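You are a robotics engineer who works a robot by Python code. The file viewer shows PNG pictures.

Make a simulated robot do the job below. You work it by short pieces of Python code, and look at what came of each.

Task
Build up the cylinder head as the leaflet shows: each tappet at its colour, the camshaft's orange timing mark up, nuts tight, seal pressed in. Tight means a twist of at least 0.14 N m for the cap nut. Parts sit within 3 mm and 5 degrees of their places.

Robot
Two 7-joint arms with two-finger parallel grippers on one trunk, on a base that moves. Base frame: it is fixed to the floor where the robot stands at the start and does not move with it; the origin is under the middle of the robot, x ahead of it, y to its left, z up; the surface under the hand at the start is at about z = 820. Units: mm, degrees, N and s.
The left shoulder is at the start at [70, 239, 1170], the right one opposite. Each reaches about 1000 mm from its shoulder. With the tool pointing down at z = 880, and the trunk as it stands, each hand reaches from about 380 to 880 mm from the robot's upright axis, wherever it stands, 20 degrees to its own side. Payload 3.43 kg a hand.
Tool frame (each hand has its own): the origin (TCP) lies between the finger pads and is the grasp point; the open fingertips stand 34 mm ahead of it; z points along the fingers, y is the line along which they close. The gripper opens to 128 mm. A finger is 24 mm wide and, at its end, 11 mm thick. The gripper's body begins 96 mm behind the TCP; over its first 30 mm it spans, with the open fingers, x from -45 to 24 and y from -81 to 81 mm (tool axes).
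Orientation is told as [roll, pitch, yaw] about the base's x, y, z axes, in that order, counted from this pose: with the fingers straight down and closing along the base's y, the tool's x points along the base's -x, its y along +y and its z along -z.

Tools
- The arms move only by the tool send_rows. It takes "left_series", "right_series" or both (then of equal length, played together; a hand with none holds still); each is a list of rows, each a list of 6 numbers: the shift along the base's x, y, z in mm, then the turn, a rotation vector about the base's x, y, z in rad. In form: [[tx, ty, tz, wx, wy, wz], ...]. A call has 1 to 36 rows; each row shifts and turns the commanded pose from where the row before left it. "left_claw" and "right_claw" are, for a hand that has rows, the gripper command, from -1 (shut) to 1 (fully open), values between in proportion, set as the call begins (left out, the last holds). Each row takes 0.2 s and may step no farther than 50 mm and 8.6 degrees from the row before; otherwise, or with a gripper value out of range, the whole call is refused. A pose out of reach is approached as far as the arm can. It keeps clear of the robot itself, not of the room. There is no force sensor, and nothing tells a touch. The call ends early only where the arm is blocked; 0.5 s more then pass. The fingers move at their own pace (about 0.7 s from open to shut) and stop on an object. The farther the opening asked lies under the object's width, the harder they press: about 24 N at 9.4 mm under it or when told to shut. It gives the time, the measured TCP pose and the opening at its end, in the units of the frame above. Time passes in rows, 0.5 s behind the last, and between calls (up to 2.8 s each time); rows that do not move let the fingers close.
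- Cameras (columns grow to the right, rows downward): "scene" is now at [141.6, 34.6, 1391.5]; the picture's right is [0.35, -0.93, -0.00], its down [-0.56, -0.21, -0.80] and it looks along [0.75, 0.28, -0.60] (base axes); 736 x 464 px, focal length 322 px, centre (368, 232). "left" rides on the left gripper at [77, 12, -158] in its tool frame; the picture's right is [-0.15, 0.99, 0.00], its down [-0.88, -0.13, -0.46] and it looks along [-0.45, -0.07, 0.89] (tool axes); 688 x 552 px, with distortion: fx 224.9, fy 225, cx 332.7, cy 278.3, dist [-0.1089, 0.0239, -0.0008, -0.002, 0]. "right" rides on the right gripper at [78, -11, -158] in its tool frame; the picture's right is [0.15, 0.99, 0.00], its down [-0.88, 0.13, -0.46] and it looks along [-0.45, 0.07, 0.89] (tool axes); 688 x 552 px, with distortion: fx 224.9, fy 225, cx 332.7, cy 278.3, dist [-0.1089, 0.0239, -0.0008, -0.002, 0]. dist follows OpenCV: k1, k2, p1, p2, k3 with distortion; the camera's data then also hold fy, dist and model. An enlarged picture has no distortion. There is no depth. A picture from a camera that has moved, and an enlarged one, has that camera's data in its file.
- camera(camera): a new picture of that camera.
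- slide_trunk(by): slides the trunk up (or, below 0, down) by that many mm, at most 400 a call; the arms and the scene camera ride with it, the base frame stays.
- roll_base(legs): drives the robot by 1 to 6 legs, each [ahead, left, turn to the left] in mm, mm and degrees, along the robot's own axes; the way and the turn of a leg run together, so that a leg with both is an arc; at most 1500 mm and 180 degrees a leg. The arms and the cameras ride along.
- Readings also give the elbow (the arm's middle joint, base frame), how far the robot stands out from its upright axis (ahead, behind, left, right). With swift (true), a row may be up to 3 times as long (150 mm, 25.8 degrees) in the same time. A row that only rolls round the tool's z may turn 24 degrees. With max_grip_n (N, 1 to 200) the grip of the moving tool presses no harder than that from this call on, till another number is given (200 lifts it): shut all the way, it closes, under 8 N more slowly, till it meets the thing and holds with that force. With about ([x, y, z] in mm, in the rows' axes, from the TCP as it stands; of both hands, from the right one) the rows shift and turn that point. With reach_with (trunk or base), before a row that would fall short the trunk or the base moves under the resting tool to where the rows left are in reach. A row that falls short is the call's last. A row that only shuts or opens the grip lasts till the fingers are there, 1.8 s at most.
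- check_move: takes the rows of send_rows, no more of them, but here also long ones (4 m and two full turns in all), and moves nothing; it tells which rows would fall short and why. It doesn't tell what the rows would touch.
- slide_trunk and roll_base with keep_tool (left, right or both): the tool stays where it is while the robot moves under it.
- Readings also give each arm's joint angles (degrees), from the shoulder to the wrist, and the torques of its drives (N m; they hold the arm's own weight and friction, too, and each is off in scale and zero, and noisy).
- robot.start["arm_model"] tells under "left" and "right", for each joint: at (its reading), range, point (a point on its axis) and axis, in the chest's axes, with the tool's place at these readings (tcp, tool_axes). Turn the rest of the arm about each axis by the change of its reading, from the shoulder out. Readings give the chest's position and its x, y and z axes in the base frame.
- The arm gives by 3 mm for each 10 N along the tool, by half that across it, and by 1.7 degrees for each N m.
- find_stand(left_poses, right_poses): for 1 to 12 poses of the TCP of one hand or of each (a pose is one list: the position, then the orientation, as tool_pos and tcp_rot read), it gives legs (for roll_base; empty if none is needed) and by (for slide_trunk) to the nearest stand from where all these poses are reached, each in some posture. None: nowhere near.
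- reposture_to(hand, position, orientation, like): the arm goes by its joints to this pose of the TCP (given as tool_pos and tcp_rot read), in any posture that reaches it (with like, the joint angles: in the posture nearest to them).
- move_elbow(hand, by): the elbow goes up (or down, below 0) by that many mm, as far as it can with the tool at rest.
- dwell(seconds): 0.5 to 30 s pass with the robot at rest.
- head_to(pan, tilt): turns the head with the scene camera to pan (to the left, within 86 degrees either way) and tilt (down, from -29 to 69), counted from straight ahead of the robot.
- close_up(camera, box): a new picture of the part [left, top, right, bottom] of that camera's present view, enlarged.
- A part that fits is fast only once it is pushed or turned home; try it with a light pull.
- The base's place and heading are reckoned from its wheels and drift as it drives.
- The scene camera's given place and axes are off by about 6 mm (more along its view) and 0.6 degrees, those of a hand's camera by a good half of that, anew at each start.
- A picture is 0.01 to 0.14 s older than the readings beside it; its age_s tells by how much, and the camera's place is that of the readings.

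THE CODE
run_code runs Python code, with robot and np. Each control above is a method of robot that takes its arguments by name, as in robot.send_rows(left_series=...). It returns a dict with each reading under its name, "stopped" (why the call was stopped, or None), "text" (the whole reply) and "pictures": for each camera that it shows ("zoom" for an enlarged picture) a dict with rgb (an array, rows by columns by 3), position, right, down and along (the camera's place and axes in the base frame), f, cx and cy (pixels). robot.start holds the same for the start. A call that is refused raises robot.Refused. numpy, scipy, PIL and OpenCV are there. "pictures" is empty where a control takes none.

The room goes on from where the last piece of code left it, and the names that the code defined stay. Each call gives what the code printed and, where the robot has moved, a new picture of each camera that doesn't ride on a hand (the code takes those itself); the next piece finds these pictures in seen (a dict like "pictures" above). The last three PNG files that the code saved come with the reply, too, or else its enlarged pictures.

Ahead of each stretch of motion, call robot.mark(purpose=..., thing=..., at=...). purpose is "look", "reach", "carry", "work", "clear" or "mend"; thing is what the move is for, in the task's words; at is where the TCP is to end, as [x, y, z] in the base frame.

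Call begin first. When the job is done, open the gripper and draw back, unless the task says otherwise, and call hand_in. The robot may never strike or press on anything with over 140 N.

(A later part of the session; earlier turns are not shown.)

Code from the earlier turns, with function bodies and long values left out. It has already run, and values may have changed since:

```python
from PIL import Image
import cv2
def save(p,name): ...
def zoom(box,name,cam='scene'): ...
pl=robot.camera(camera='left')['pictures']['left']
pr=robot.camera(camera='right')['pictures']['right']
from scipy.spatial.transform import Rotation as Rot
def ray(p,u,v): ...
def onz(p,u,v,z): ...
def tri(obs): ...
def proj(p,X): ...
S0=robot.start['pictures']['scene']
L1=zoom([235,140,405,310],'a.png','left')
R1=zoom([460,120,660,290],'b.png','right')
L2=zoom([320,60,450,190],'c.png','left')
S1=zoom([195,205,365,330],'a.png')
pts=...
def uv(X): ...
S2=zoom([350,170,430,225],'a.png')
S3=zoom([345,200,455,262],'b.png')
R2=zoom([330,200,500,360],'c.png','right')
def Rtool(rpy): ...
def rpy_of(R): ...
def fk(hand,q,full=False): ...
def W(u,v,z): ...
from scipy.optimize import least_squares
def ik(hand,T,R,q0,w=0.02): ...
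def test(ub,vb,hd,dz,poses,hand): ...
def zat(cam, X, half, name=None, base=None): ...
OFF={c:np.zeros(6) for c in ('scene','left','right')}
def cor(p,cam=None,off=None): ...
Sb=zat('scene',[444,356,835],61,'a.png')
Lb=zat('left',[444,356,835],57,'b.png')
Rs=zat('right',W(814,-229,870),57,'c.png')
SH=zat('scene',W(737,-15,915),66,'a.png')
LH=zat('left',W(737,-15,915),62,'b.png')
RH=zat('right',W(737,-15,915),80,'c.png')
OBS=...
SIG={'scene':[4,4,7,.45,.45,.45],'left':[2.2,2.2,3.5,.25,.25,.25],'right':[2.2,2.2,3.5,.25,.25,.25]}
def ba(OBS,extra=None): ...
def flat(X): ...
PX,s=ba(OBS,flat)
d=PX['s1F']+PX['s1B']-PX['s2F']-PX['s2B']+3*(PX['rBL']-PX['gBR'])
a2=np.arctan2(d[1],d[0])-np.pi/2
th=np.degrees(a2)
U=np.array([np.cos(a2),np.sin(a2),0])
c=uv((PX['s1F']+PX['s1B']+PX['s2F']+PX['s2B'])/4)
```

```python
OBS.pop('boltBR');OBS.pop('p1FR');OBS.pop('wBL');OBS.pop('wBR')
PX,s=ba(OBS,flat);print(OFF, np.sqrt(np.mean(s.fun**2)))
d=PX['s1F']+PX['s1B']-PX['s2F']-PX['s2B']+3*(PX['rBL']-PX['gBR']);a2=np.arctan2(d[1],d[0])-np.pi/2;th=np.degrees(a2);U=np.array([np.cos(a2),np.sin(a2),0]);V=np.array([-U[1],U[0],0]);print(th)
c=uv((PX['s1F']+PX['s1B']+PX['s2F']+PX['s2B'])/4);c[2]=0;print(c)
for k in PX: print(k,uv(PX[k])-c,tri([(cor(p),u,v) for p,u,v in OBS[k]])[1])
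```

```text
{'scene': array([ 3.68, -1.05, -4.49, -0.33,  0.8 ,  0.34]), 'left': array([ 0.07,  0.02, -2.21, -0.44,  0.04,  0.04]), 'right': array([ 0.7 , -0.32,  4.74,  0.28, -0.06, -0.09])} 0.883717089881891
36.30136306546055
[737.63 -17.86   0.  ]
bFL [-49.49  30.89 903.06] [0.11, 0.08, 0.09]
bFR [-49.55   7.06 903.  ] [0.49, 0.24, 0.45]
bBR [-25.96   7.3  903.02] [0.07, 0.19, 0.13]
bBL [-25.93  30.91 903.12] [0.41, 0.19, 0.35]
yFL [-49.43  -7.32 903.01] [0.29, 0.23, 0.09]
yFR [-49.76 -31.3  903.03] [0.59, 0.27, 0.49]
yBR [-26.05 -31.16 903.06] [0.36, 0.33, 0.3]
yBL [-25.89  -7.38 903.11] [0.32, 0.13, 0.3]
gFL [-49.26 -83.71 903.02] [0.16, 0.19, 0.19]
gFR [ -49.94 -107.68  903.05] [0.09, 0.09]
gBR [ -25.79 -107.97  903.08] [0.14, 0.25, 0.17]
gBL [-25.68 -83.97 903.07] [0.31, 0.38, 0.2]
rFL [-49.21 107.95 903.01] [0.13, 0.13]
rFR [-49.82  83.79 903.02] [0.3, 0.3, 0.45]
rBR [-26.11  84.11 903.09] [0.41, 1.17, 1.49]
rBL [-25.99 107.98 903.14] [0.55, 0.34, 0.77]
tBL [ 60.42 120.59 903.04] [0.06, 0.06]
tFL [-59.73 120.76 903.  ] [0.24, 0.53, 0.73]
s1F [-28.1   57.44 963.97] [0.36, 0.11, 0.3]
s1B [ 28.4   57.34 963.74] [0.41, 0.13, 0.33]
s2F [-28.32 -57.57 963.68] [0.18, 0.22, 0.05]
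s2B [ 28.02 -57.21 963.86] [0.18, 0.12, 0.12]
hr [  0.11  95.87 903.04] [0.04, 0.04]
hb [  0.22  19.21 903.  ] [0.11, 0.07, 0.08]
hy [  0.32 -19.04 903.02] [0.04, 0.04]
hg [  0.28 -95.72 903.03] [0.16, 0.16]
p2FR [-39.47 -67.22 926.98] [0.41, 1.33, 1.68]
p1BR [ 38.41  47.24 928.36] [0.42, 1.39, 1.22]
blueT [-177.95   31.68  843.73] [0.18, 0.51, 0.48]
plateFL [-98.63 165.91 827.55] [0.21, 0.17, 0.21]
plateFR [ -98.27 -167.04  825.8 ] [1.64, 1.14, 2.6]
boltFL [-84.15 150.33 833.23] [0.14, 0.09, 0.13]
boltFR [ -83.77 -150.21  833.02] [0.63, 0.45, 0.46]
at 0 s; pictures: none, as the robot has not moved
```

```python
st=dict(robot.start)
def pose(h,s=None):
    s=s or st;return np.array(s[h+'_tool_pos'],float),Rtool(s[h+'_tcp_rot'])
def T2W(h,p,s=None):
    t,R=pose(h,s);return t+np.array(p,float)@R.T
def overlay(p,polys,name,scale=1,cols=None):
    im=np.ascontiguousarray(np.asarray(p['rgb']).astype(np.uint8)).copy()
    if scale!=1: im=cv2.resize(im,None,fx=scale,fy=scale,interpolation=cv2.INTER_CUBIC)
    q=cor(p)
    for i,pl_ in enumerate(polys):
        px=(np.atleast_2d(proj(q,pl_))+0.0)*scale+(scale-1)/2
        col=(0,255,0) if cols is None else cols[i%len(cols)]
        if len(px)==1: cv2.drawMarker(im,tuple(int(round(x)) for x in px[0]),col,cv2.MARKER_CROSS,9,1)
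        else: cv2.polylines(im,[np.round(px*16).astype(np.int32)],False,col,1,cv2.LINE_AA,4)
    Image.fromarray(im).save(name)
def fingers(h,w,s=None):
    out=[]
    for sg in (1,-1):
        y=sg*w/2
        out.append(T2W(h,[[12,y,0],[12,y,34],[-12,y,34],[-12,y,0]],s))
        out.append(T2W(h,[[12,y,34],[12,y+sg*11,34],[-12,y+sg*11,34],[-12,y,34]],s))
    return out
F1=zat('scene',T2W('left',[0,0,10]),70);overlay(F1,fingers('left',128),'a.png')
F2=zat('left',T2W('left',[0,64,20]),57);overlay(F2,fingers('left',128),'b.png')
F3=zat('left',T2W('left',[0,-64,20]),57);overlay(F3,fingers('left',128),'c.png')
```

```text
at 0 s; pictures: a.png, b.png, c.png
```

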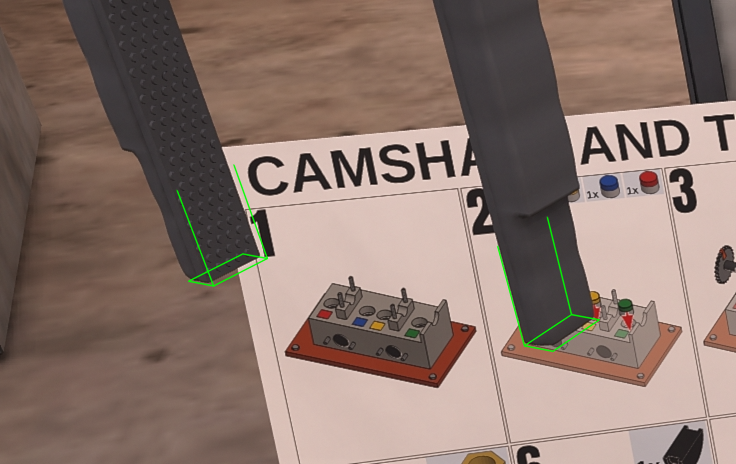

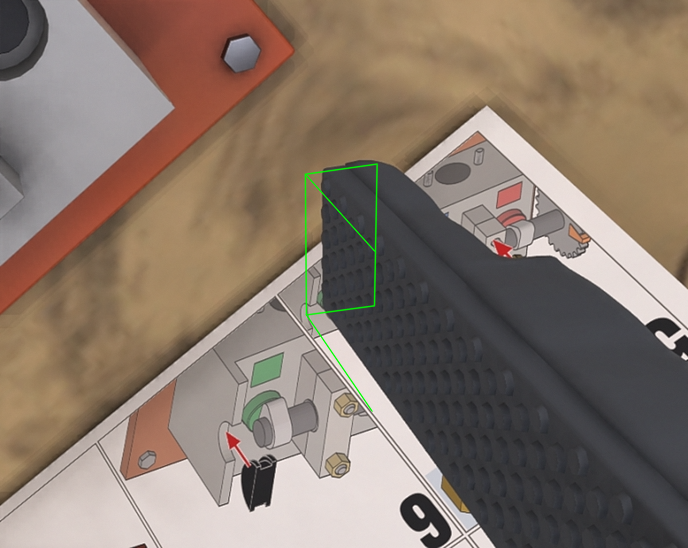

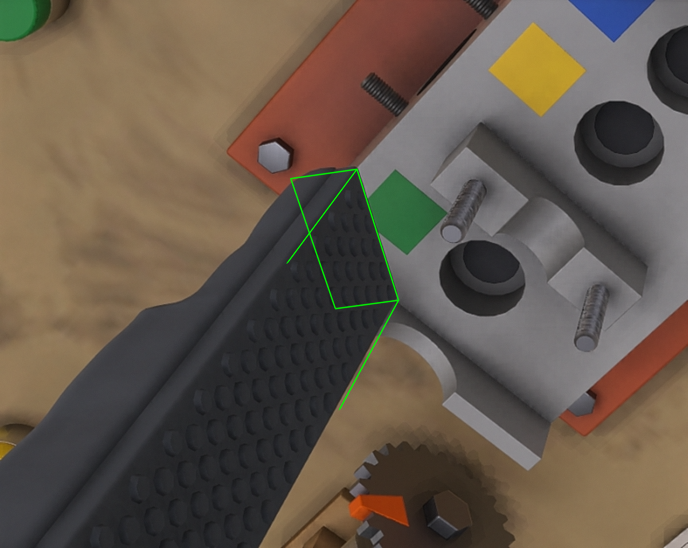

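```python
from scipy.spatial.transform import Slerp
from scipy.ndimage import gaussian_filter1d
def Rz(yaw): return Rtool([0,0,yaw])
def plan(h,wps,vmax=42,wmax=7.5,n=None,ease=True,rnd=0.0,start=None):
    # wps: list of (pos,R); returns rows along a polyline with eased speed and rounded corners
    p0,Rr=start or pose(h);Ps=[p0];Rs=[Rr]
    for p,R in wps: Ps.append(np.array(p,float));Rs.append(Rs[-1] if R is None else R)
    dp=[];dR=[]
    for i in range(len(wps)):
        L=max(np.linalg.norm(Ps[i+1]-Ps[i])/vmax,np.degrees(Rot.from_matrix(Rs[i+1]@Rs[i].T).magnitude())/wmax,1e-3);dp.append(L)
    T=np.r_[0,np.cumsum(dp)];tot=T[-1]
    if n is None: n=int(np.ceil(tot+(1.6 if ease else 0)))
    n=max(n,1)
    w=np.ones(n)
    if ease and n>=3:
        w[0]=0.5;w[-1]=0.35
        if n>=5: w[-2]=0.7
    s=np.r_[0,np.cumsum(w)]/w.sum()*tot;s[-1]=tot
    sl=Slerp(T,Rot.from_matrix(np.array(Rs)));Ps=np.array(Ps)
    def at(x): return np.array([np.interp(x,T,Ps[:,j]) for j in range(3)]).T
    pos=at(s)
    if rnd>0:
        for i in range(1,n):
            r=min(rnd,s[i],tot-s[i]);pos[i]=at(np.linspace(s[i]-r,s[i]+r,11)).mean(0)
    rots=sl(np.clip(s,0,tot))
    return [[float(x) for x in np.r_[pos[i+1]-pos[i],(rots[i+1]*rots[i].inv()).as_rotvec()]] for i in range(n)]
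def claw(w): return float(np.clip(2*w/128-1,-1,1))
LOG=[]
def upd(r,show=True):
    global st
    st=r;LOG.append({k:v for k,v in r.items() if k!='pictures'})
    if show:
        for h in ('left','right'): print(h,np.array(r[h+'_tool_pos']),np.array(r[h+'_tcp_rot']),'w',r[h+'_width'],'q',np.round(r[h+'_joint angles']))
        print('t',r['t'],'stopped',r['stopped'])
    return r
def send(h,rows,w=None,show=True,**kw):
    a={h+'_series':rows}
    if w is not None: a[h+'_claw']=claw(w)
    return upd(robot.send_rows(**a,**kw),show)
def chk(h,rows): 
    t=robot.check_move(**{h+'_series':rows})['text'];print(t);return t
print(tri([(cor(S0),338,123),(cor(pr),535,420)]),uv(tri([(cor(S0),338,123),(cor(pr),535,420)])[0]))
YT=th-90
bT=PX['blueT'];print(bT)
rowsL=plan('left',[(np.r_[bT[:2],935],Rz(YT))]);rowsR=plan('right',[([560,-330,1165],Rz(0))],n=len(rowsL))
print(len(rowsL));print(robot.check_move(left_series=rowsL,right_series=rowsR)['text'])
```

```text
(array([ 980.39,  424.05, 1083.27]), [5.73, 5.73]) [1041.17 -238.67 1083.27]
[442.87 342.49 843.73]
9
every row is in reach
at 0 s; pictures: scene
```

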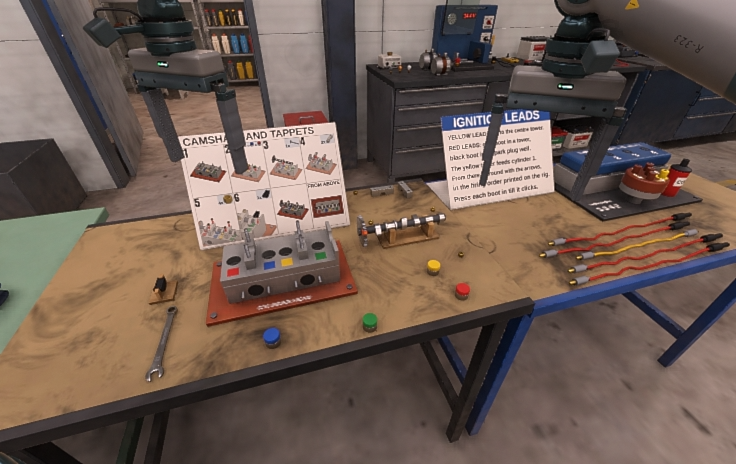

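```python
TAP={'blue':PX['blueT'].copy()}
for k,(u,v) in {'green':(370,319),'yellow':(433.5,264.5),'red':(462.5,287.5)}.items(): TAP[k]=onz(cor(S0),u,v,843.7)
V0={}
for cam in ('scene','left','right'):
    base=robot.camera(camera=cam)['pictures'][cam];base['cam']=cam
    for k,X in list(TAP.items())+[('sprocket',W(814,-229,870)),('camend',W(818,-440,870)),('seal',W(776,261,840))]:
        V0[cam,k]=zat(cam,X,60,base=base)
robot.mark(purpose='reach',thing='blue tappet',at=[float(bT[0]),float(bT[1]),869.0])
r=upd(robot.send_rows(left_series=rowsL,right_series=rowsR,left_claw=claw(52)))
pl1=robot.camera(camera='left')['pictures']['left'];pl1['cam']='left';save(pl1,'a.png')
A1=zat('left',bT,57,base=pl1);overlay(A1,fingers('left',st['left_width'])+[[bT]],'b.png')
F4=zat('scene',T2W('left',[0,0,50]),61);overlay(F4,fingers('left',st['left_width'])+[[bT]],'c.png')
```

```text
left [439.3 340.7 936.2] [  0.   -0.1 -53.7] w 52.0 q [-41. 128.  25. 132.  98. -56.   7.]
right [ 558.7 -331.6 1165.7] [-0.1  0.2  0. ] w 128.0 q [ 117.   52.  -91.  100.  -70.  106. -130.]
t 3.5 stopped None
at 3 s; pictures: scene, a.png, b.png, c.png
```

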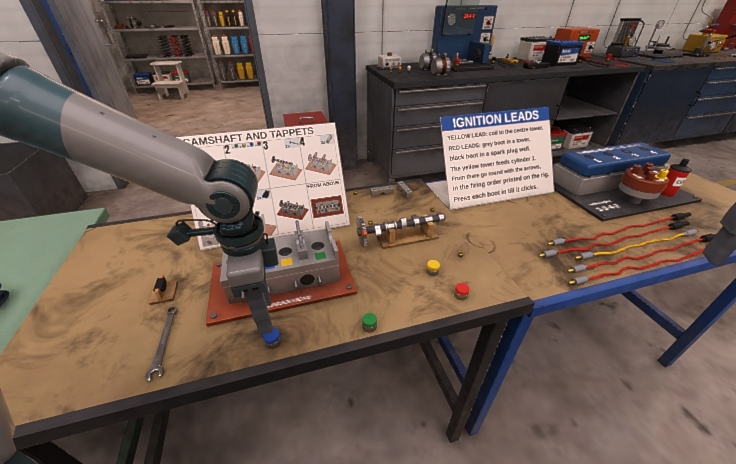

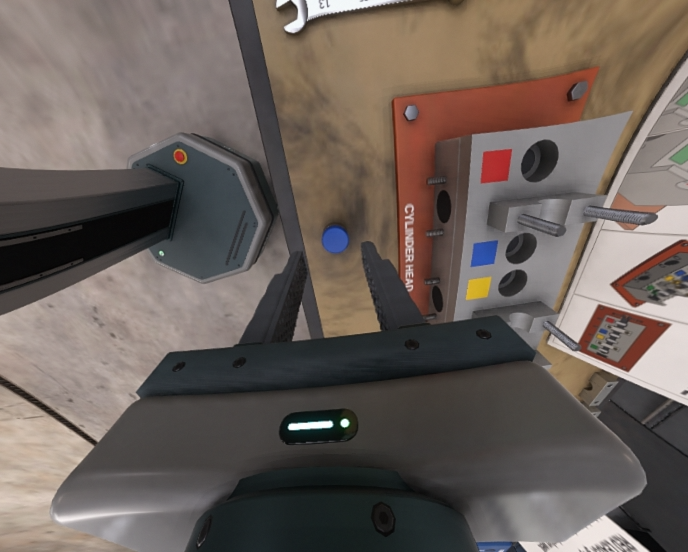

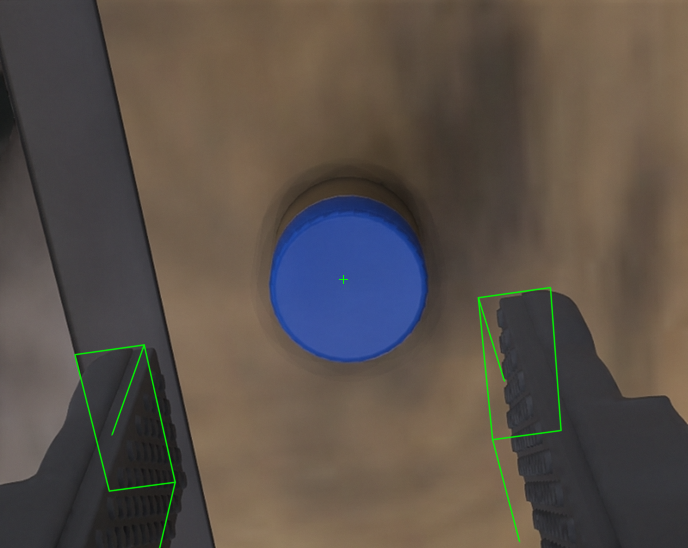

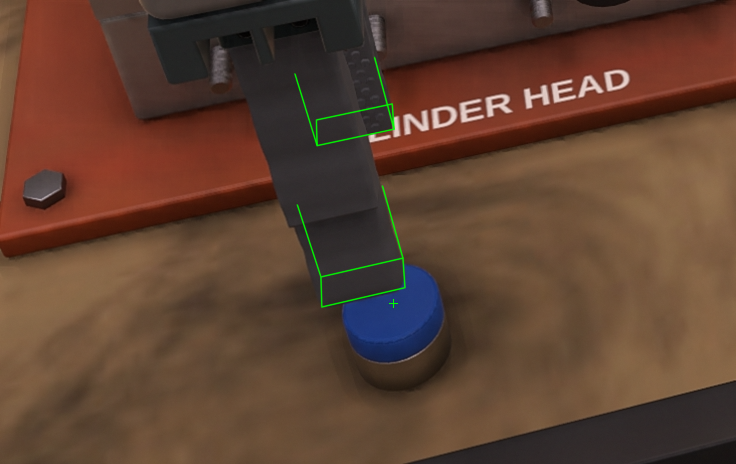

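```python
from scipy.ndimage import map_coordinates, gaussian_filter
print(st['text'])
def edges(p,C,Cn,S=10,fn=None,pol=0,minstr=4):
    # C: 3D points on curve, Cn: the same shifted a little outward; returns sub-pixel edge points
    q=cor(p);a=np.atleast_2d(proj(q,C));b=np.atleast_2d(proj(q,Cn))
    tg=np.gradient(a,axis=0);n=np.c_[tg[:,1],-tg[:,0]];n/=np.linalg.norm(n,axis=1)[:,None]+1e-9
    n*=np.sign(np.sum(n*(b-a),1))[:,None]
    if '_g' not in p: p['_g']=gaussian_filter(np.asarray(p['rgb']).astype(np.float32),(1,1,0))
    im=p['_g'];ts=np.arange(-S,S+.01,.25);out=[];idx=[]
    for i in range(len(a)):
        xy=a[i]+ts[:,None]*n[i]
        if xy.min()<1 or xy[:,0].max()>im.shape[1]-2 or xy[:,1].max()>im.shape[0]-2: continue
        pr_=np.stack([map_coordinates(im[:,:,c],[xy[:,1],xy[:,0]],order=1) for c in range(3)],1)
        g=gaussian_filter1d(pr_,3,axis=0,order=1)*4
        if fn is None: sc=np.linalg.norm(g,axis=1)/1.7 if pol==0 else pol*g.mean(1)
        else: sc=g@np.array(fn)
        j=np.argmax(sc)
        if sc[j]<minstr or j<2 or j>len(ts)-3: continue
        out.append(xy[j]);idx.append(i)
    return np.array(out).reshape(-1,2),np.array(idx,int)
def back(p,px,z):
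    q=cor(p);return np.array([onz(q,u,v,z) for u,v in px])
def fitcirc(B,r=None,c0=None,tol=0.25):
    c0=B[:,:2].mean(0) if c0 is None else np.array(c0[:2])
    f=lambda x:np.linalg.norm(B[:,:2]-x[:2],axis=1)-(x[2] if r is None else r)
    s=least_squares(f,np.r_[c0,np.median(np.linalg.norm(B[:,:2]-c0,axis=1))],loss='cauchy',f_scale=tol*.6)
    return s.x[:2],(s.x[2] if r is None else r),np.mean(abs(s.fun)<tol)*len(B)
def circ(c,r,n=72,a0=0,a1=360):
    t=np.radians(np.linspace(a0,a1,n));return np.array(c,float)+r*np.c_[np.cos(t),np.sin(t),0*t]
def pxmm(p,X): return p['f']/((np.array(X)-p['position'])@p['along'])
def mcirc(p,c,r,Smm=2.0,pol=0,fn=None,fixr=False,minstr=3,arc=(0,360)):
    c=np.array(c,float);rr=r
    for it in range(2):
        e,_=edges(p,circ(c,rr,72,*arc),circ(c,rr+.5,72,*arc),S=max(3,Smm*pxmm(p,c)*(1 if it==0 else .5)),pol=pol,fn=fn,minstr=minstr)
        if len(e)<15: return None
        cc,rr,n=fitcirc(back(p,e,c[2]),r if fixr else None,c,tol=max(.25,1/pxmm(p,c)));c=np.r_[cc,c[2]]
    return c,rr,int(n)
CFN={'r':[-1,.5,.5],'b':[.5,.5,-1],'y':[-.5,-.5,1],'g':[.5,-1,.5]}
def msq(p,corners,col,Smm=3.0):
    # corners in order; returns image corners from fitted sides (None for unseen)
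    cen=np.mean(corners,0);L=[]
    for i in range(4):
        A,B=corners[i],corners[(i+1)%4];C=A+np.linspace(.15,.85,16)[:,None]*(B-A);o=(A+B)/2-cen;o/=np.linalg.norm(o)
        e,_=edges(p,C,C+o*.5,S=max(4,Smm*pxmm(p,cen)),fn=CFN[col],minstr=5)
        if len(e)<13: L.append(None);continue
        m=e.mean(0);nn=np.linalg.svd(e-m)[2][1]
        L.append((nn,nn@m) if np.abs((e-m)@nn).max()<0.9 else None)
    return [None if L[i] is None or L[i-1] is None else np.linalg.solve([L[i-1][0],L[i][0]],[L[i-1][1],L[i][1]]) for i in range(4)]
def measure_head(p,OBS,PX,holes=True,Smm=3.0):
    got=[]
    def put(k,uv_): OBS[k]=[o for o in OBS.get(k,[]) if o[0] is not p]+[(p,float(uv_[0]),float(uv_[1]))];got.append(k)
    for col in 'rbyg':
        ks=[col+x for x in('FL','FR','BR','BL')]
        if (np.array([PX[k] for k in ks])-p['position']).dot(p['along']).min()<20: continue
        for k,cn in zip(ks,msq(p,np.array([PX[k] for k in ks]),col,Smm)):
            if cn is not None: put(k,cn)
        if holes and col in holes_open:
            m=mcirc(p,PX['h'+col],15.5,Smm,pol=1)
            if m and m[2]>56 and abs(m[1]-15.5)<1: put('h'+col,proj(cor(p),m[0]));got.append(round(m[1],2))
    return got
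holes_open='rbyg'
for p in (SH,LH,RH): print(measure_head(p,OBS,PX))
H1=zat('left',PX['hb']+U*-15+V*30,95,base=pl1);print(measure_head(H1,OBS,PX))
overlay(H1,[[PX[k]] for k in PX]+[circ(PX['h'+c],15.5) for c in 'rby'],'a.png')
pr1=robot.camera(camera='right')['pictures']['right'];pr1['cam']='right';save(pr1,'b.png')
H2=zat('right',PX['hy'],70,base=pr1);print(measure_head(H2,OBS,PX));overlay(H2,[[PX[k]] for k in PX],'c.png')
```

```text
t: 3.5
left_tool_pos: [439.3, 340.7, 936.2]
left_tcp_rot: [0.0, -0.1, -53.7]
left_width: 52.0
left_joint angles: [-40.7, 127.5, 25.1, 132.1, 98.0, -55.9, 7.1]
left_joint torques: [16.32, 8.94, 7.87, -2.53, -0.05, 0.13, 0.01]
left_elbow: [268.8, 570.5, 1357.5]
right_tool_pos: [558.7, -331.6, 1165.7]
right_tcp_rot: [-0.1, 0.2, 0.0]
right_width: 128.0
right_joint angles: [116.7, 52.4, -91.4, 100.1, -70.1, 106.3, -129.6]
right_joint torques: [17.72, -6.32, 12.22, -4.23, -0.29, 0.33, 0.15]
right_elbow: [325.6, -558.2, 1300.3]
left joints allow a turn about the tool's z of: [180.0, -170.0]
right joints allow a turn about the tool's z of: [320.0, -40.0]
trunk travel left (down, up): [-650.0, 290.0]
robot x, y, heading: [-1.0, -3.0, -0.1]
stands out: [614.0, 299.0, 657.0, 633.0]
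chest position: [4.5, -0.3, 1169.2]
chest axes: [[1.0, 0.0, -0.0034], [0.0, 1.0, 0.0], [0.0034, 0.0, 1.0]]
head pan, tilt: [20.8, 36.4]
['rFL', 'rFR', 'rBR', 'rBL', 'hr', np.float64(15.94), 'bFL', 'bFR', 'bBR', 'bBL', 'hb', np.float64(15.95), 'yFL', 'yFR', 'yBR', 'yBL', 'hy', np.float64(15.95), 'gFL', 'gFR', 'gBR', 'gBL', 'hg', np.float64(15.92)]
['rBR', 'hr', np.float64(16.08), 'bFL', 'bFR', 'bBR', 'bBL', 'hb', np.float64(16.06), 'yFL', 'yFR', 'yBR', 'yBL', 'hy', np.float64(16.05), 'gBL', 'hg', np.float64(16.04)]
['rFL', 'rFR', 'bFL', 'bFR', 'bBR', 'bBL', 'hb', np.float64(15.91), 'yFL', 'yFR', 'yBR', 'yBL', 'gFL', 'gFR', 'gBR', 'gBL', 'hg', np.float64(15.88)]
['rFL', 'rFR', 'rBR', 'rBL', 'hr', np.float64(16.29), 'bFL', 'bFR', 'bBR', 'bBL', 'hb', np.float64(16.31), 'yFL', 'hy', np.float64(16.32)]
['bFL', 'bFR', 'bBR', 'bBL', 'hb', np.float64(15.88), 'yFL', 'yFR', 'yBR', 'yBL', 'gFL']
at 3 s; pictures: a.png, b.png, c.png
```

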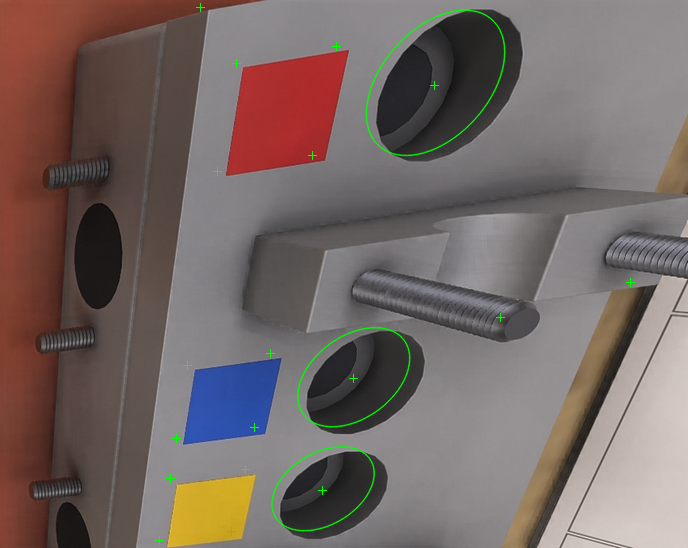

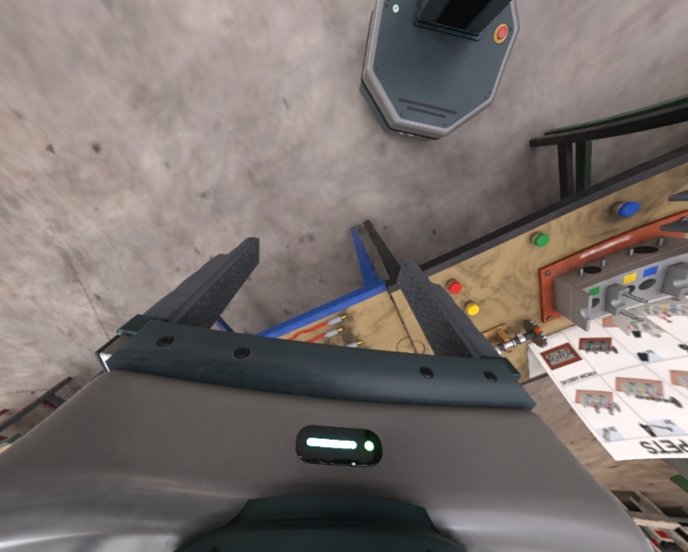

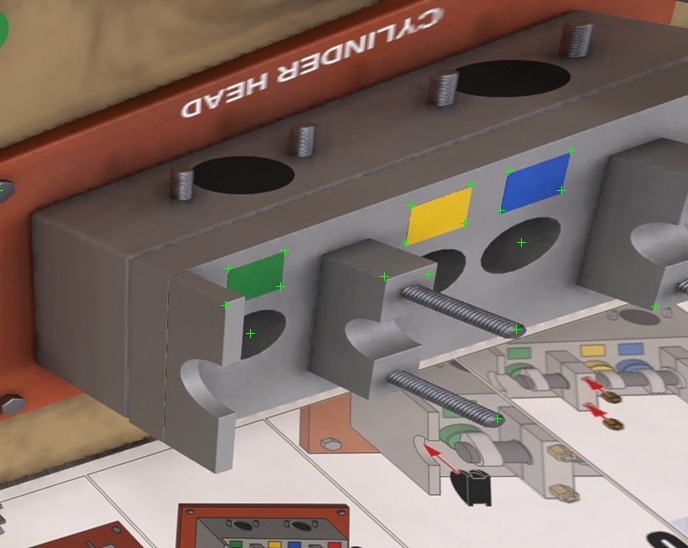

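```python
DIM=dict(y1=19.,y2=95.,sx=-37.5,sh=12.,stx=28.,sty=57.,stz=60.)
def headpts(D):
    o={}
    for c,y in zip('rbyg',(D['y2'],D['y1'],-D['y1'],-D['y2'])):
        o['h'+c]=(0,y,0)
        for nm,(a,b) in {'FL':(-1,1),'FR':(-1,-1),'BR':(1,-1),'BL':(1,1)}.items(): o[c+nm]=(D['sx']+a*D['sh'],y+b*D['sh'],0)
    for nm,(a,b) in {'s1F':(-1,1),'s1B':(1,1),'s2F':(-1,-1),'s2B':(1,-1)}.items(): o[nm]=(a*D['stx'],b*D['sty'],D['stz'])
    return o
EP=0
HP={0:np.r_[W(737.6,-17.9,903),th]}
def HW(x,ep=None,hp=None):
    hp=HP[EP if ep is None else ep] if hp is None else hp
    return hp[:3]+np.array(x,float)@Rot.from_euler('z',hp[3],degrees=True).as_matrix().T
def WH(X):
    hp=HP[EP];return (np.array(X,float)-hp[:3])@Rot.from_euler('z',hp[3],degrees=True).as_matrix()
MOUNT={}
def mount(h,p,s):
    t,R=pose(h,s);return R.T@(p['position']-t),R.T@np.array([p['right'],p['down'],p['along']]).T
print(mount('left',pl,robot.start),mount('left',pl1,st),mount('right',pr,robot.start),mount('right',pr1,st))
FING=[] # (picture, state, hand, sx, sy, u, v)
FING+=[(F3,robot.start,'left',1,-1,357,167),(F3,robot.start,'left',-1,-1,398,300),(F2,robot.start,'left',1,1,323,170),(F2,robot.start,'left',-1,1,322,315)]
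TOOLP=[] # (picture,state,hand,name,u,v): points fixed in the tool on the plane y=0
PN={}
def pkey(p): return (p['cam'],)+tuple(np.round(p['position'],1))
def ba2(verbose=True,sp=(0.3,0.05)):
    cams=list(OFF);hk=headpts(DIM);dk=list(DIM);eps=list(HP)
    free=[k for k in OBS if k not in hk and len({pkey(o[0]) for o in OBS[k]})>1]
    views={}
    for k in OBS:
        if k in hk or k in free:
            for p,u,v in OBS[k]: views.setdefault(id(p),[p,[],[]]);views[id(p)][1].append(k);views[id(p)][2].append((u,v))
    pk=sorted({pkey(v[0]) for v in views.values()})
    x0=np.r_[np.concatenate([OFF[c] for c in cams]),[DIM[k] for k in dk],np.concatenate([HP[e] for e in eps]),1.,0.,np.concatenate([PN.get(k,np.zeros(6)) for k in pk]),np.concatenate([tri([(cor(p),u,v) for p,u,v in OBS[k]])[0] for k in free])]
    i1=18;i2=i1+len(dk);i3=i2+4*len(eps);i4=i3+2;i5=i4+6*len(pk)
    def f(x,det=False):
        off={c:x[6*i:6*i+6] for i,c in enumerate(cams)};D=dict(zip(dk,x[i1:i2]));hp=dict(zip(eps,x[i2:i3].reshape(-1,4)));pn=dict(zip(pk,x[i4:i5].reshape(-1,6)));FX=dict(zip(free,x[i5:].reshape(-1,3)))
        H=headpts(D);HWd={e:dict(zip(H,HW(list(H.values()),hp=hp[e]))) for e in eps};res=[];dd={}
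        for p,ks,px in views.values():
            X=np.array([HWd[p.get('ep',0)][k] if k in H else FX[k] for k in ks])
            r=(np.atleast_2d(proj(cor(p,off=off[p['cam']]+pn[pkey(p)]),X))-px)/0.8;res.append(r.ravel())
            if det:
                for k,ri in zip(ks,r):
                    if np.abs(ri).max()>3.5: print('out',k,pkey(p),ri)
        for p,s,h,sx,sy,u,v in FING:
            res.append((proj(cor(p,off=off[h]),T2W(h,[sx*(12+x[i3+1]),sy*(s[h+'_width']/2+x[i3]),34],s))-[u,v])/2.5)
            if det: print('finger',res[-1])
        for p,s,h,X,u,v,sg in TOOLP:
            res.append((proj(cor(p,off=off[p['cam']]),T2W(h,X,s))-[u,v])/np.array(sg))
        for c in cams: res.append(off[c]/SIG[c])
        for k in pk: res.append(pn[k]/np.repeat(sp,3))
        res.append([x[i3]/2,x[i3+1]/1])
        if det: return off,D,hp,pn,FX
        return np.concatenate(res)
    s=least_squares(f,x0,loss='soft_l1',x_scale='jac',max_nfev=30)
    off,D,hp,pn,FX=f(s.x,True);OFF.update(off);DIM.update(D);HP.update(hp);PN.update(pn);PX.update(FX)
    H=headpts(DIM);PX.update(dict(zip(H,HW(list(H.values())))))
    sd=np.sqrt(np.diag(np.linalg.pinv(s.jac.T@s.jac)))
    if verbose:
        for i,c in enumerate(cams): print(c,OFF[c],'+-',sd[6*i:6*i+6])
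        print({k:round(v,2) for k,v in DIM.items()},HP,'+-',sd[i2:i3],'finger',s.x[i3:i4],'rms',np.sqrt(np.mean(s.fun**2)))
        for k in pk: print(k[0],np.array(k[1:]),PN[k])
OBS['s1F'].append((H1,520,321));OBS['s2F'].append((H2,519,330));OBS['s2B'].append((H2,498,420))
OBS['blueT'].append((A1,349,286))
for k in ('p2FR','p1BR','plateFR'): OBS.pop(k)
import time;t0=time.time();ba2();print(time.time()-t0,PX['blueT'])
```

```text
(array([  79.1,   12.5, -157.5]), array([[-0.15, -0.88, -0.45],
       [ 0.99, -0.13, -0.07],
       [ 0.  , -0.46,  0.89]])) (array([  77.66,   12.83, -157.34]), array([[-0.15, -0.88, -0.45],
       [ 0.99, -0.13, -0.06],
       [-0.  , -0.45,  0.89]])) (array([  77.87,  -13.07, -157.04]), array([[ 0.15, -0.88, -0.45],
       [ 0.99,  0.13,  0.07],
       [-0.  , -0.46,  0.89]])) (array([  77.35,  -12.17, -157.41]), array([[ 0.15, -0.88, -0.45],
       [ 0.99,  0.13,  0.07],
       [ 0.  , -0.46,  0.89]]))
out rBR ('right', np.float64(590.7), np.float64(-68.1), np.float64(1322.3)) [-2.77  7.12]
finger [-0.07 -0.04]
finger [0.34 0.26]
finger [-0.19  0.11]
finger [ 0.33 -0.34]
scene [ 1.87 -0.06 -1.78 -0.22  0.89  0.34] +- [2.15 2.59 1.63 0.19 0.17 0.11]
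left [-0.92  0.89 -0.06 -0.2  -0.06 -0.05] +- [0.47 0.45 1.82 0.1  0.11 0.1 ]
right [ 4.12  0.45  4.53  0.42 -0.13 -0.18] +- [1.79 1.31 2.27 0.12 0.12 0.1 ]
{'y1': np.float64(18.97), 'y2': np.float64(95.03), 'sx': np.float64(-37.9), 'sh': np.float64(11.92), 'stx': np.float64(27.87), 'sty': np.float64(56.9), 'stz': np.float64(60.34)} {0: array([604.05, 421.01, 905.3 ,  36.39])} +- [0.85 0.64 2.15 0.12] finger [0.68 0.11] rms 0.8577500520406108
left [ 403.5  411.1 1093.4] [-0.05 -0.06  0.    0.03 -0.01 -0.  ]
left [ 460.2  483.9 1336.4] [-0.04  0.08 -0.01 -0.04 -0.01  0.  ]
right [ 481.9 -343.5 1323.4] [-0.03  0.04 -0.03  0.01  0.03  0.02]
right [ 590.7  -68.1 1322.3] [ 0.07 -0.04  0.06 -0.   -0.04 -0.02]
scene [ 141.6   34.6 1391.5] [ 0.01 -0.   -0.   -0.    0.    0.  ]
2.458223581314087 [442.76 341.74 846.28]
at 3 s; pictures: none, as the robot has not moved
```

```python
r=robot.camera(camera='left');print(r['text']);print(r.keys())
print(r['pictures']['left']['position'],pl1['position'])
np.set_printoptions(precision=4)
print(mount('left',pl,robot.start),mount('left',pl1,st))
print(robot.start['pictures']['scene']['position'],seen['scene']['position'],seen['scene']['along'],S0['along'],F4['position'],F4['along'])
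np.set_printoptions(precision=2)
```

```text
taken
dict_keys(['stopped', 'text', 'taken', 'pictures'])
[ 403.5  411.1 1093.4] [ 403.5  411.1 1093.4]
(array([  79.1,   12.5, -157.5]), array([[-0.1469, -0.8807, -0.4503],
       [ 0.9891, -0.1302, -0.0679],
       [ 0.0011, -0.4554,  0.8903]])) (array([  77.6569,   12.8255, -157.3358]), array([[-0.1452, -0.8815, -0.4493],
       [ 0.9894, -0.1301, -0.0646],
       [-0.0014, -0.4539,  0.8911]]))
[ 141.6   34.6 1391.5] [ 140.7   32.7 1391.6] [ 0.7505  0.2856 -0.596 ] [ 0.7501  0.2848 -0.5969] [ 140.7   32.7 1391.6] [ 0.7505  0.2856 -0.596 ]
at 3 s; pictures: none, as the robot has not moved
```

```python
r=upd(robot.dwell(seconds=0.5));print(r['chest position'],list(r['pictures']))
p=robot.camera(camera='left')['pictures']['left'];p2=robot.camera(camera='right')['pictures']['right']
np.set_printoptions(precision=4)
print(p['position'],p2['position']);print(mount('left',p,st),mount('right',p2,st))
np.set_printoptions(precision=2)
A2=zat('left',bT,57,base={**pl1});print(A2['position'],A2['cx'],A2['cy'],A1['cx'],A1['cy'])
for a in (A1,A2): print(mcirc(a,PX['blueT']-[0,0,.7],15,fn=CFN['b'],arc=(YT-80,YT+80)),mcirc(a,PX['blueT'],14.3,Smm=1,pol=-1,minstr=1))
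overlay(A2,fingers('left',st['left_width'])+[circ(PX['blueT'],15),circ(PX['blueT']-[0,0,26],15)],'a.png')
```

```text
left [439.4 341.2 936.3] [  0.   -0.1 -53.7] w 52.0 q [-41. 128.  25. 132.  98. -56.   7.]
right [ 558.8 -331.6 1165.7] [-0.1  0.2  0. ] w 128.0 q [ 117.   52.  -91.  100.  -70.  106. -130.]
t 4.0 stopped None
[4.5, -0.3, 1169.2] []
[ 403.6  411.6 1093.4] [ 481.9 -343.6 1323.4]
(array([  77.6571,   12.8255, -157.2358]), array([[-0.1449, -0.8815, -0.4493],
       [ 0.9895, -0.1297, -0.0646],
       [-0.0012, -0.4538,  0.8911]])) (array([  77.45  ,  -12.2747, -157.4094]), array([[ 0.1462, -0.8797, -0.4524],
       [ 0.9893,  0.13  ,  0.0669],
       [-0.    , -0.4573,  0.8892]]))
[ 403.6  411.6 1093.4] 325.3 509.4 333.2 508.8
(array([443.07, 341.04, 845.58]), np.float64(15.3299463793751), 72) (array([442.75, 341.54, 846.28]), np.float64(14.69295052453485), 62)
(array([443.08, 340.91, 845.58]), np.float64(15.312755358063738), 72) (array([442.72, 341.39, 846.28]), np.float64(14.643530954080981), 61)
at 4 s; pictures: scene, a.png
```

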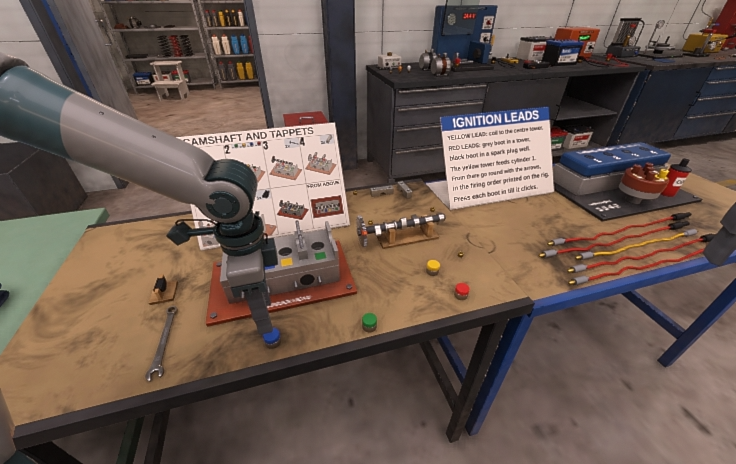

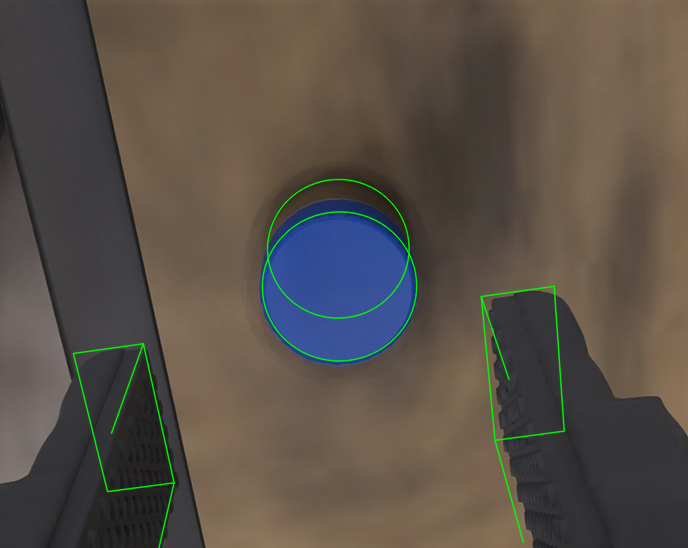

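```python
def Rcam(p):
    R=np.array([p['right'],p['down'],p['along']]).T;u_,s_,vt=np.linalg.svd(R);return u_@vt
MS={'left':[mount('left',pl,robot.start),mount('left',p,st)],'right':[mount('right',pr,robot.start),mount('right',p2,st)]}
def Rmount(sg):
    c,s=np.cos(np.radians(27.1)),np.sin(np.radians(27.1))
    return Rot.from_euler('z',sg*8.45,degrees=True).as_matrix()@np.array([[0,1,0],[-c,0,-s],[-s,0,c]]).T
MT={'left':np.array([77.8,12.0,-157.6]),'right':np.array([77.8,-12.0,-157.6])}
MR={'left':Rmount(1),'right':Rmount(-1)}
for h in MS:
    for t,R in MS[h]: print(h,t-MT[h],np.degrees(Rot.from_matrix(R@MR[h].T).as_rotvec()))
def cpose(p,mt=None):
    h=p['cam'];R=Rcam(p)@MR[h].T;return np.array(p['position'])-R@(MT[h] if mt is None else mt),R
CUR={}
def grab():
    for h in ('left','right','scene'):
        q=robot.camera(camera=h)['pictures'][h];q['cam']=h;q['ep']=EP;CUR[h]=q
def pose(h,s=None):
    if s is None: return cpose(CUR[h])
    if 'rgb' in s: return cpose(s)
    return np.array(s[h+'_tool_pos'],float),Rtool(s[h+'_tcp_rot'])
def upd(r,show=True):
    global st
    old=st;st=r;LOG.append({k:v for k,v in r.items() if k!='pictures'});grab()
    for h in ('left','right'):
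        moved=np.linalg.norm(np.array(r[h+'_tool_pos'])-old[h+'_tool_pos'])>1 or np.abs(np.array(r[h+'_tcp_rot'])-old[h+'_tcp_rot']).max()>.5 or abs(r[h+'_width']-old[h+'_width'])>.5
        if moved: MS[h].append(mount(h,CUR[h],r))
        t,R=pose(h)
        if show and (moved or show==2): print(h,t,rpy_of(R),'read',np.array(r[h+'_tool_pos']),'w',r[h+'_width'],'q',np.round(r[h+'_joint angles']))
    if show: print('t',r['t'],'stopped',r['stopped'])
    return r
def zat(cam,X,half,name=None,base=None):
    base=CUR[cam]
    u,v=proj(cor(base,cam),X);H,Wd=base['rgb'].shape[:2];hh=half*H/Wd
    u=np.clip(u,half,Wd-half);v=np.clip(v,hh,H-hh)
    p=robot.close_up(camera=cam,box=[float(u-half),float(v-hh),float(u+half),float(v+hh)])['pictures']['zoom'];p['cam']=cam;p['ep']=EP
    p['width']=None if cam=='scene' else st[cam+'_width']
    if name: save(p,name)
    return p
grab()
F2['width']=F3['width']=128.;A2['width']=A1['width']=52.
FING=[(F3,1,-1,357,167),(F3,-1,-1,398,300),(F2,1,1,323,170),(F2,-1,1,322,315)]
MT0={h:MT[h].copy() for h in MT}
def ba2(verbose=True,sp=(0.2,0.04)):
    cams=list(OFF);hk=headpts(DIM);dk=list(DIM);eps=list(HP);hs=['left','right']
    free=[k for k in OBS if k not in hk and len({pkey(o[0]) for o in OBS[k]})>1]
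    views={}
    for k in OBS:
        if k in hk or k in free:
            for p,u,v in OBS[k]: views.setdefault(id(p),[p,[],[]]);views[id(p)][1].append(k);views[id(p)][2].append((u,v))
    pk=sorted({pkey(v[0]) for v in views.values()})
    x0=np.r_[np.concatenate([OFF[c] for c in cams]),[DIM[k] for k in dk],np.concatenate([HP[e] for e in eps]),.7,0.,MT['left'],MT['right'],np.concatenate([PN.get(k,np.zeros(6)) for k in pk]),np.concatenate([tri([(cor(p),u,v) for p,u,v in OBS[k]])[0] for k in free])]
    i1=18;i2=i1+len(dk);i3=i2+4*len(eps);i4=i3+8;i5=i4+6*len(pk)
    mm={h:np.mean([m[0] for m in MS[h]]+[MT0[h]],0) for h in hs}
    def f(x,det=False):
        off={c:x[6*i:6*i+6] for i,c in enumerate(cams)};D=dict(zip(dk,x[i1:i2]));hp=dict(zip(eps,x[i2:i3].reshape(-1,4)));pn=dict(zip(pk,x[i4:i5].reshape(-1,6)));FX=dict(zip(free,x[i5:].reshape(-1,3)))
        mt=dict(zip(hs,x[i3+2:i4].reshape(2,3)))
        H=headpts(D);HWd={e:dict(zip(H,HW(list(H.values()),hp=hp[e]))) for e in eps};res=[];dd={}
        for p,ks,px in views.values():
            X=np.array([HWd[p.get('ep',0)][k] if k in H else FX[k] for k in ks])
            r=(np.atleast_2d(proj(cor(p,off=off[p['cam']]+pn[pkey(p)]),X))-px)/0.8;res.append(r.ravel())
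            if det:
                for k,ri in zip(ks,r):
                    if np.abs(ri).max()>3.5: print('out',k,np.array(pkey(p)[1:]),ri)
        for p,sx,sy,u,v in FING:
            h=p['cam'];t,R=cpose(p,mt[h])
            res.append((proj(cor(p,off=off[h]),t+R@[sx*(12+x[i3+1]),sy*(p['width']/2+x[i3]),34])-[u,v])/2.)
            if det and np.abs(res[-1]).max()>1.5: print('finger',res[-1])
        for p,u,v,z in TOOLP: # points known to lie on the tool's plane y=0, at tool z
            h=p['cam'];t,R=cpose(p,mt[h]);o,d=ray(cor(p,off=off[h]),u,v);o=R.T@(o-t);d=R.T@d
            res.append([(o+d*(z-o[2])/d[2])[1]/0.1])
        for c in cams: res.append(off[c]/SIG[c])
        for k in pk: res.append(pn[k]/np.repeat(sp,3))
        for h in hs: res.append((mt[h]-mm[h])/(0.8/np.sqrt(len(MS[h])+1)))
        res.append([x[i3]/2,x[i3+1]/1])
        if det: return off,D,hp,pn,FX,mt
        return np.concatenate(res)
    s=least_squares(f,x0,loss='soft_l1',x_scale='jac',max_nfev=25)
    off,D,hp,pn,FX,mt=f(s.x,True);OFF.update(off);DIM.update(D);HP.update(hp);PN.update(pn);PX.update(FX);MT.update(mt)
    H=headpts(DIM);PX.update(dict(zip(H,HW(list(H.values())))))
    sd=np.sqrt(np.diag(np.linalg.pinv(s.jac.T@s.jac)))
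    if verbose:
        for i,c in enumerate(cams): print(c,OFF[c],'+-',sd[6*i:6*i+6])
        print({k:round(float(v),2) for k,v in DIM.items()},HP,'+-',sd[i2:i3],'finger',s.x[i3:i3+2],MT,'rms',np.sqrt(np.mean(s.fun**2)))
        for k in pk[-20:]:
            if verbose==2: print(k[0],np.array(k[1:]),PN[k])
OBS['rBR']=[o for o in OBS['rBR'] if o[0] is not RH]
for k in OBS: OBS[k]=[o for o in OBS[k] if o[0] is not H1 and o[0] is not A1]
H1=zat('left',PX['hb']+U*-15+V*30,95);print(measure_head(H1,OBS,PX))
A3=zat('left',bT,57);m=mcirc(A3,PX['blueT'],14.6,Smm=1,pol=-1,minstr=1);OBS['blueT'].append((A3,*proj(cor(A3),m[0])))
ba2(2);print(PX['blueT'],pose('left')[0])
```

```text
left [1.3 0.5 0.1] [ 0.06  0.02 -0.  ]
left [-0.14  0.83  0.36] [-0.09  0.1  -0.12]
right [ 0.07 -1.07  0.56] [-0.07 -0.    0.  ]
right [-0.35 -0.27  0.19] [-0.02 -0.11  0.04]
['rFL', 'rFR', 'rBR', 'rBL', 'hr', np.float64(15.93), 'bFL', 'bFR', 'bBR', 'bBL', 'hb', np.float64(15.91), 'yFL', 'yBL', 'hy', np.float64(15.89)]
scene [ 2.19  0.8  -1.48 -0.25  0.9   0.33] +- [2.12 2.64 1.58 0.19 0.16 0.1 ]
left [-0.98 -0.16  1.01 -0.29 -0.11 -0.04] +- [0.58 0.63 1.84 0.09 0.11 0.09]
right [ 3.48  0.02  6.09  0.45 -0.1  -0.2 ] +- [1.7  1.29 2.38 0.12 0.12 0.09]
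{'y1': 19.0, 'y2': 95.09, 'sx': -37.77, 'sh': 11.97, 'stx': 27.99, 'sty': 56.84, 'stz': 60.26} {0: array([603.91, 420.64, 903.83,  36.4 ])} +- [0.84 0.71 2.19 0.11] finger [0.21 0.02] {'left': array([  78.35,   12.49, -157.37]), 'right': array([  77.71,  -12.45, -157.35])} rms 0.6447777876256962
left [ 403.6  411.6 1093.4] [-0.03  0.01  0.02  0.   -0.02  0.01]
left [ 460.2  483.9 1336.4] [ 0.02  0.02 -0.01 -0.01  0.01 -0.  ]
right [ 481.9 -343.5 1323.4] [-0.01  0.03 -0.02  0.    0.03  0.02]
right [ 590.7  -68.1 1322.3] [ 0.03 -0.03  0.03  0.   -0.03 -0.02]
scene [ 141.6   34.6 1391.5] [ 0.  0. -0. -0.  0.  0.]
[442.42 341.25 844.86] [440.26 341.28 936.01]
at 4 s; pictures: 082_zoom.png, 083_zoom.png
```

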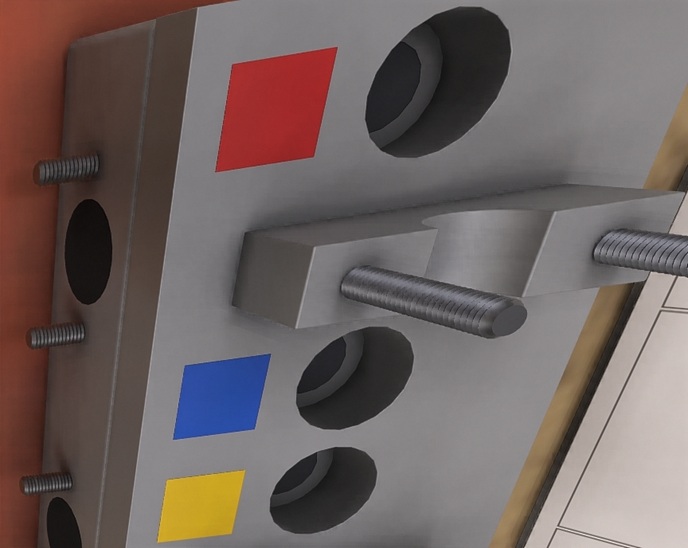

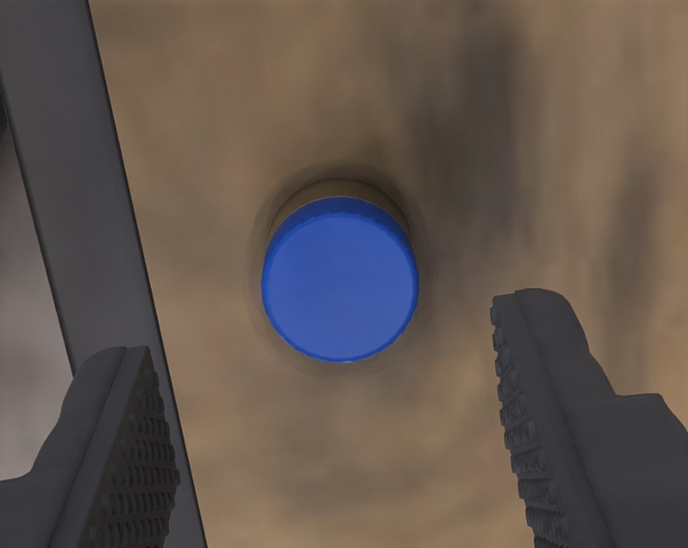

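```python
def crops(items,name,R=40,sc=4,gamma=0.6,cols=4):
    tiles=[]
    for p,u,v in items:
        im=np.asarray(p['rgb']).astype(np.uint8);u=int(round(u));v=int(round(v))
        pad=cv2.copyMakeBorder(im,R,R,R,R,cv2.BORDER_CONSTANT);c=pad[v:v+2*R+1,u:u+2*R+1]
        c=(255*(c/255.)**gamma).astype(np.uint8);c=np.ascontiguousarray(cv2.resize(c,None,fx=sc,fy=sc,interpolation=cv2.INTER_CUBIC))
        for k in range(-R,R+1,10):
            x=int((k+R+.5)*sc);cv2.line(c,(x,0),(x,6),(255,255,0),1);cv2.line(c,(0,x),(6,x),(255,255,0),1)
        m=int((R+.5)*sc);cv2.drawMarker(c,(m,m),(0,255,0),cv2.MARKER_CROSS,11,1);cv2.putText(c,f'{u},{v}',(10,22),0,.5,(255,255,0),1);tiles.append(c)
    while len(tiles)%cols: tiles.append(tiles[0]*0)
    Image.fromarray(np.vstack([np.hstack(tiles[i:i+cols]) for i in range(0,len(tiles),cols)])).save(name)
crops([(F3,357,167),(F2,323,170),(A3,148,346),(A3,494,295),(F3,398,300),(F2,322,315),(A3,178,482),(A3,508,437)],'a.png',R=30)
```

```text
at 4 s; pictures: a.png
```

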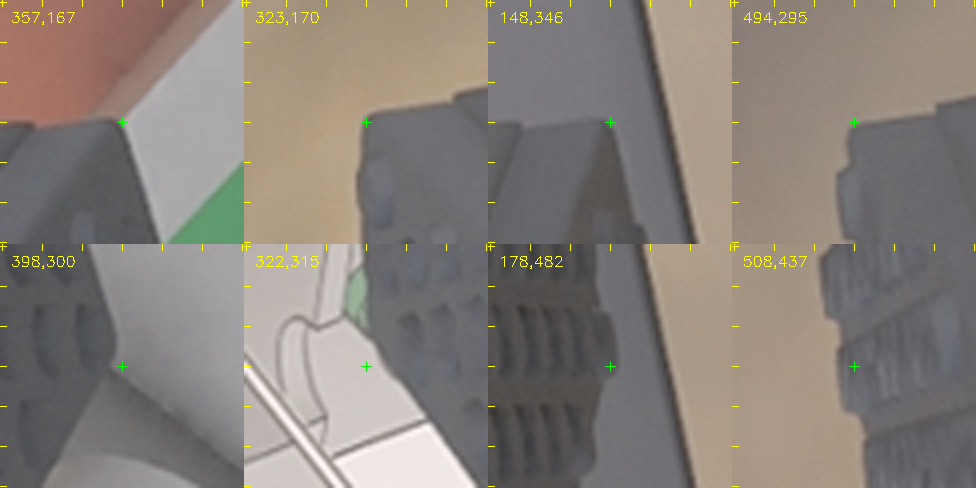

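```python
FING=[(F3,1,-1,356,165.5),(F3,-1,-1,396.5,298),(F2,1,1,322,168),(F2,-1,1,323,311),(A3,1,-1,147,345),(A3,1,1,492.5,295.5)]
ba2();bT=PX['blueT'];print(bT,pose('left')[0])
YT=HP[0][3]-90
rows=plan('left',[(np.r_[bT[:2],bT[2]+45],Rz(YT)),(np.r_[bT[:2],bT[2]-9+34],Rz(YT))],vmax=28)
send('left',rows,w=44)
A4=zat('left',bT,57);overlay(A4,fingers('left',st['left_width'])+[circ(bT,15)],'a.png')
F4=zat('scene',bT,61);overlay(F4,fingers('left',st['left_width'])+[circ(bT,15)],'b.png')
m=mcirc(A4,bT,14.6,Smm=1.5,pol=-1,minstr=1);print(m)
```

```text
scene [ 1.98  0.29 -2.14 -0.23  0.91  0.35] +- [2.05 2.5  1.45 0.18 0.16 0.1 ]
left [-0.94  0.23  0.03 -0.3  -0.13 -0.01] +- [0.56 0.58 1.19 0.09 0.11 0.09]
right [ 3.54  0.22  5.17  0.45 -0.1  -0.17] +- [1.55 1.27 1.99 0.11 0.12 0.09]
{'y1': 18.99, 'y2': 95.08, 'sx': -37.76, 'sh': 11.97, 'stx': 27.99, 'sty': 56.84, 'stz': 60.24} {0: array([603.88, 420.62, 904.93,  36.37])} +- [0.73 0.63 1.49 0.1 ] finger [ 0.65 -0.02] {'left': array([  78.32,   12.56, -157.41]), 'right': array([  77.71,  -12.45, -157.35])} rms 0.6363055419970545
[442.38 341.32 845.94] [440.19 341.26 935.97]
left [441.5  340.83 871.1 ] [ -0.11   0.09 -53.74] read [443.  341.8 870.1] w 43.6 q [-50. 129.  24. 131.  88. -50.  12.]
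t 5.3 stopped None
None
at 5 s; pictures: scene, a.png, b.png
```

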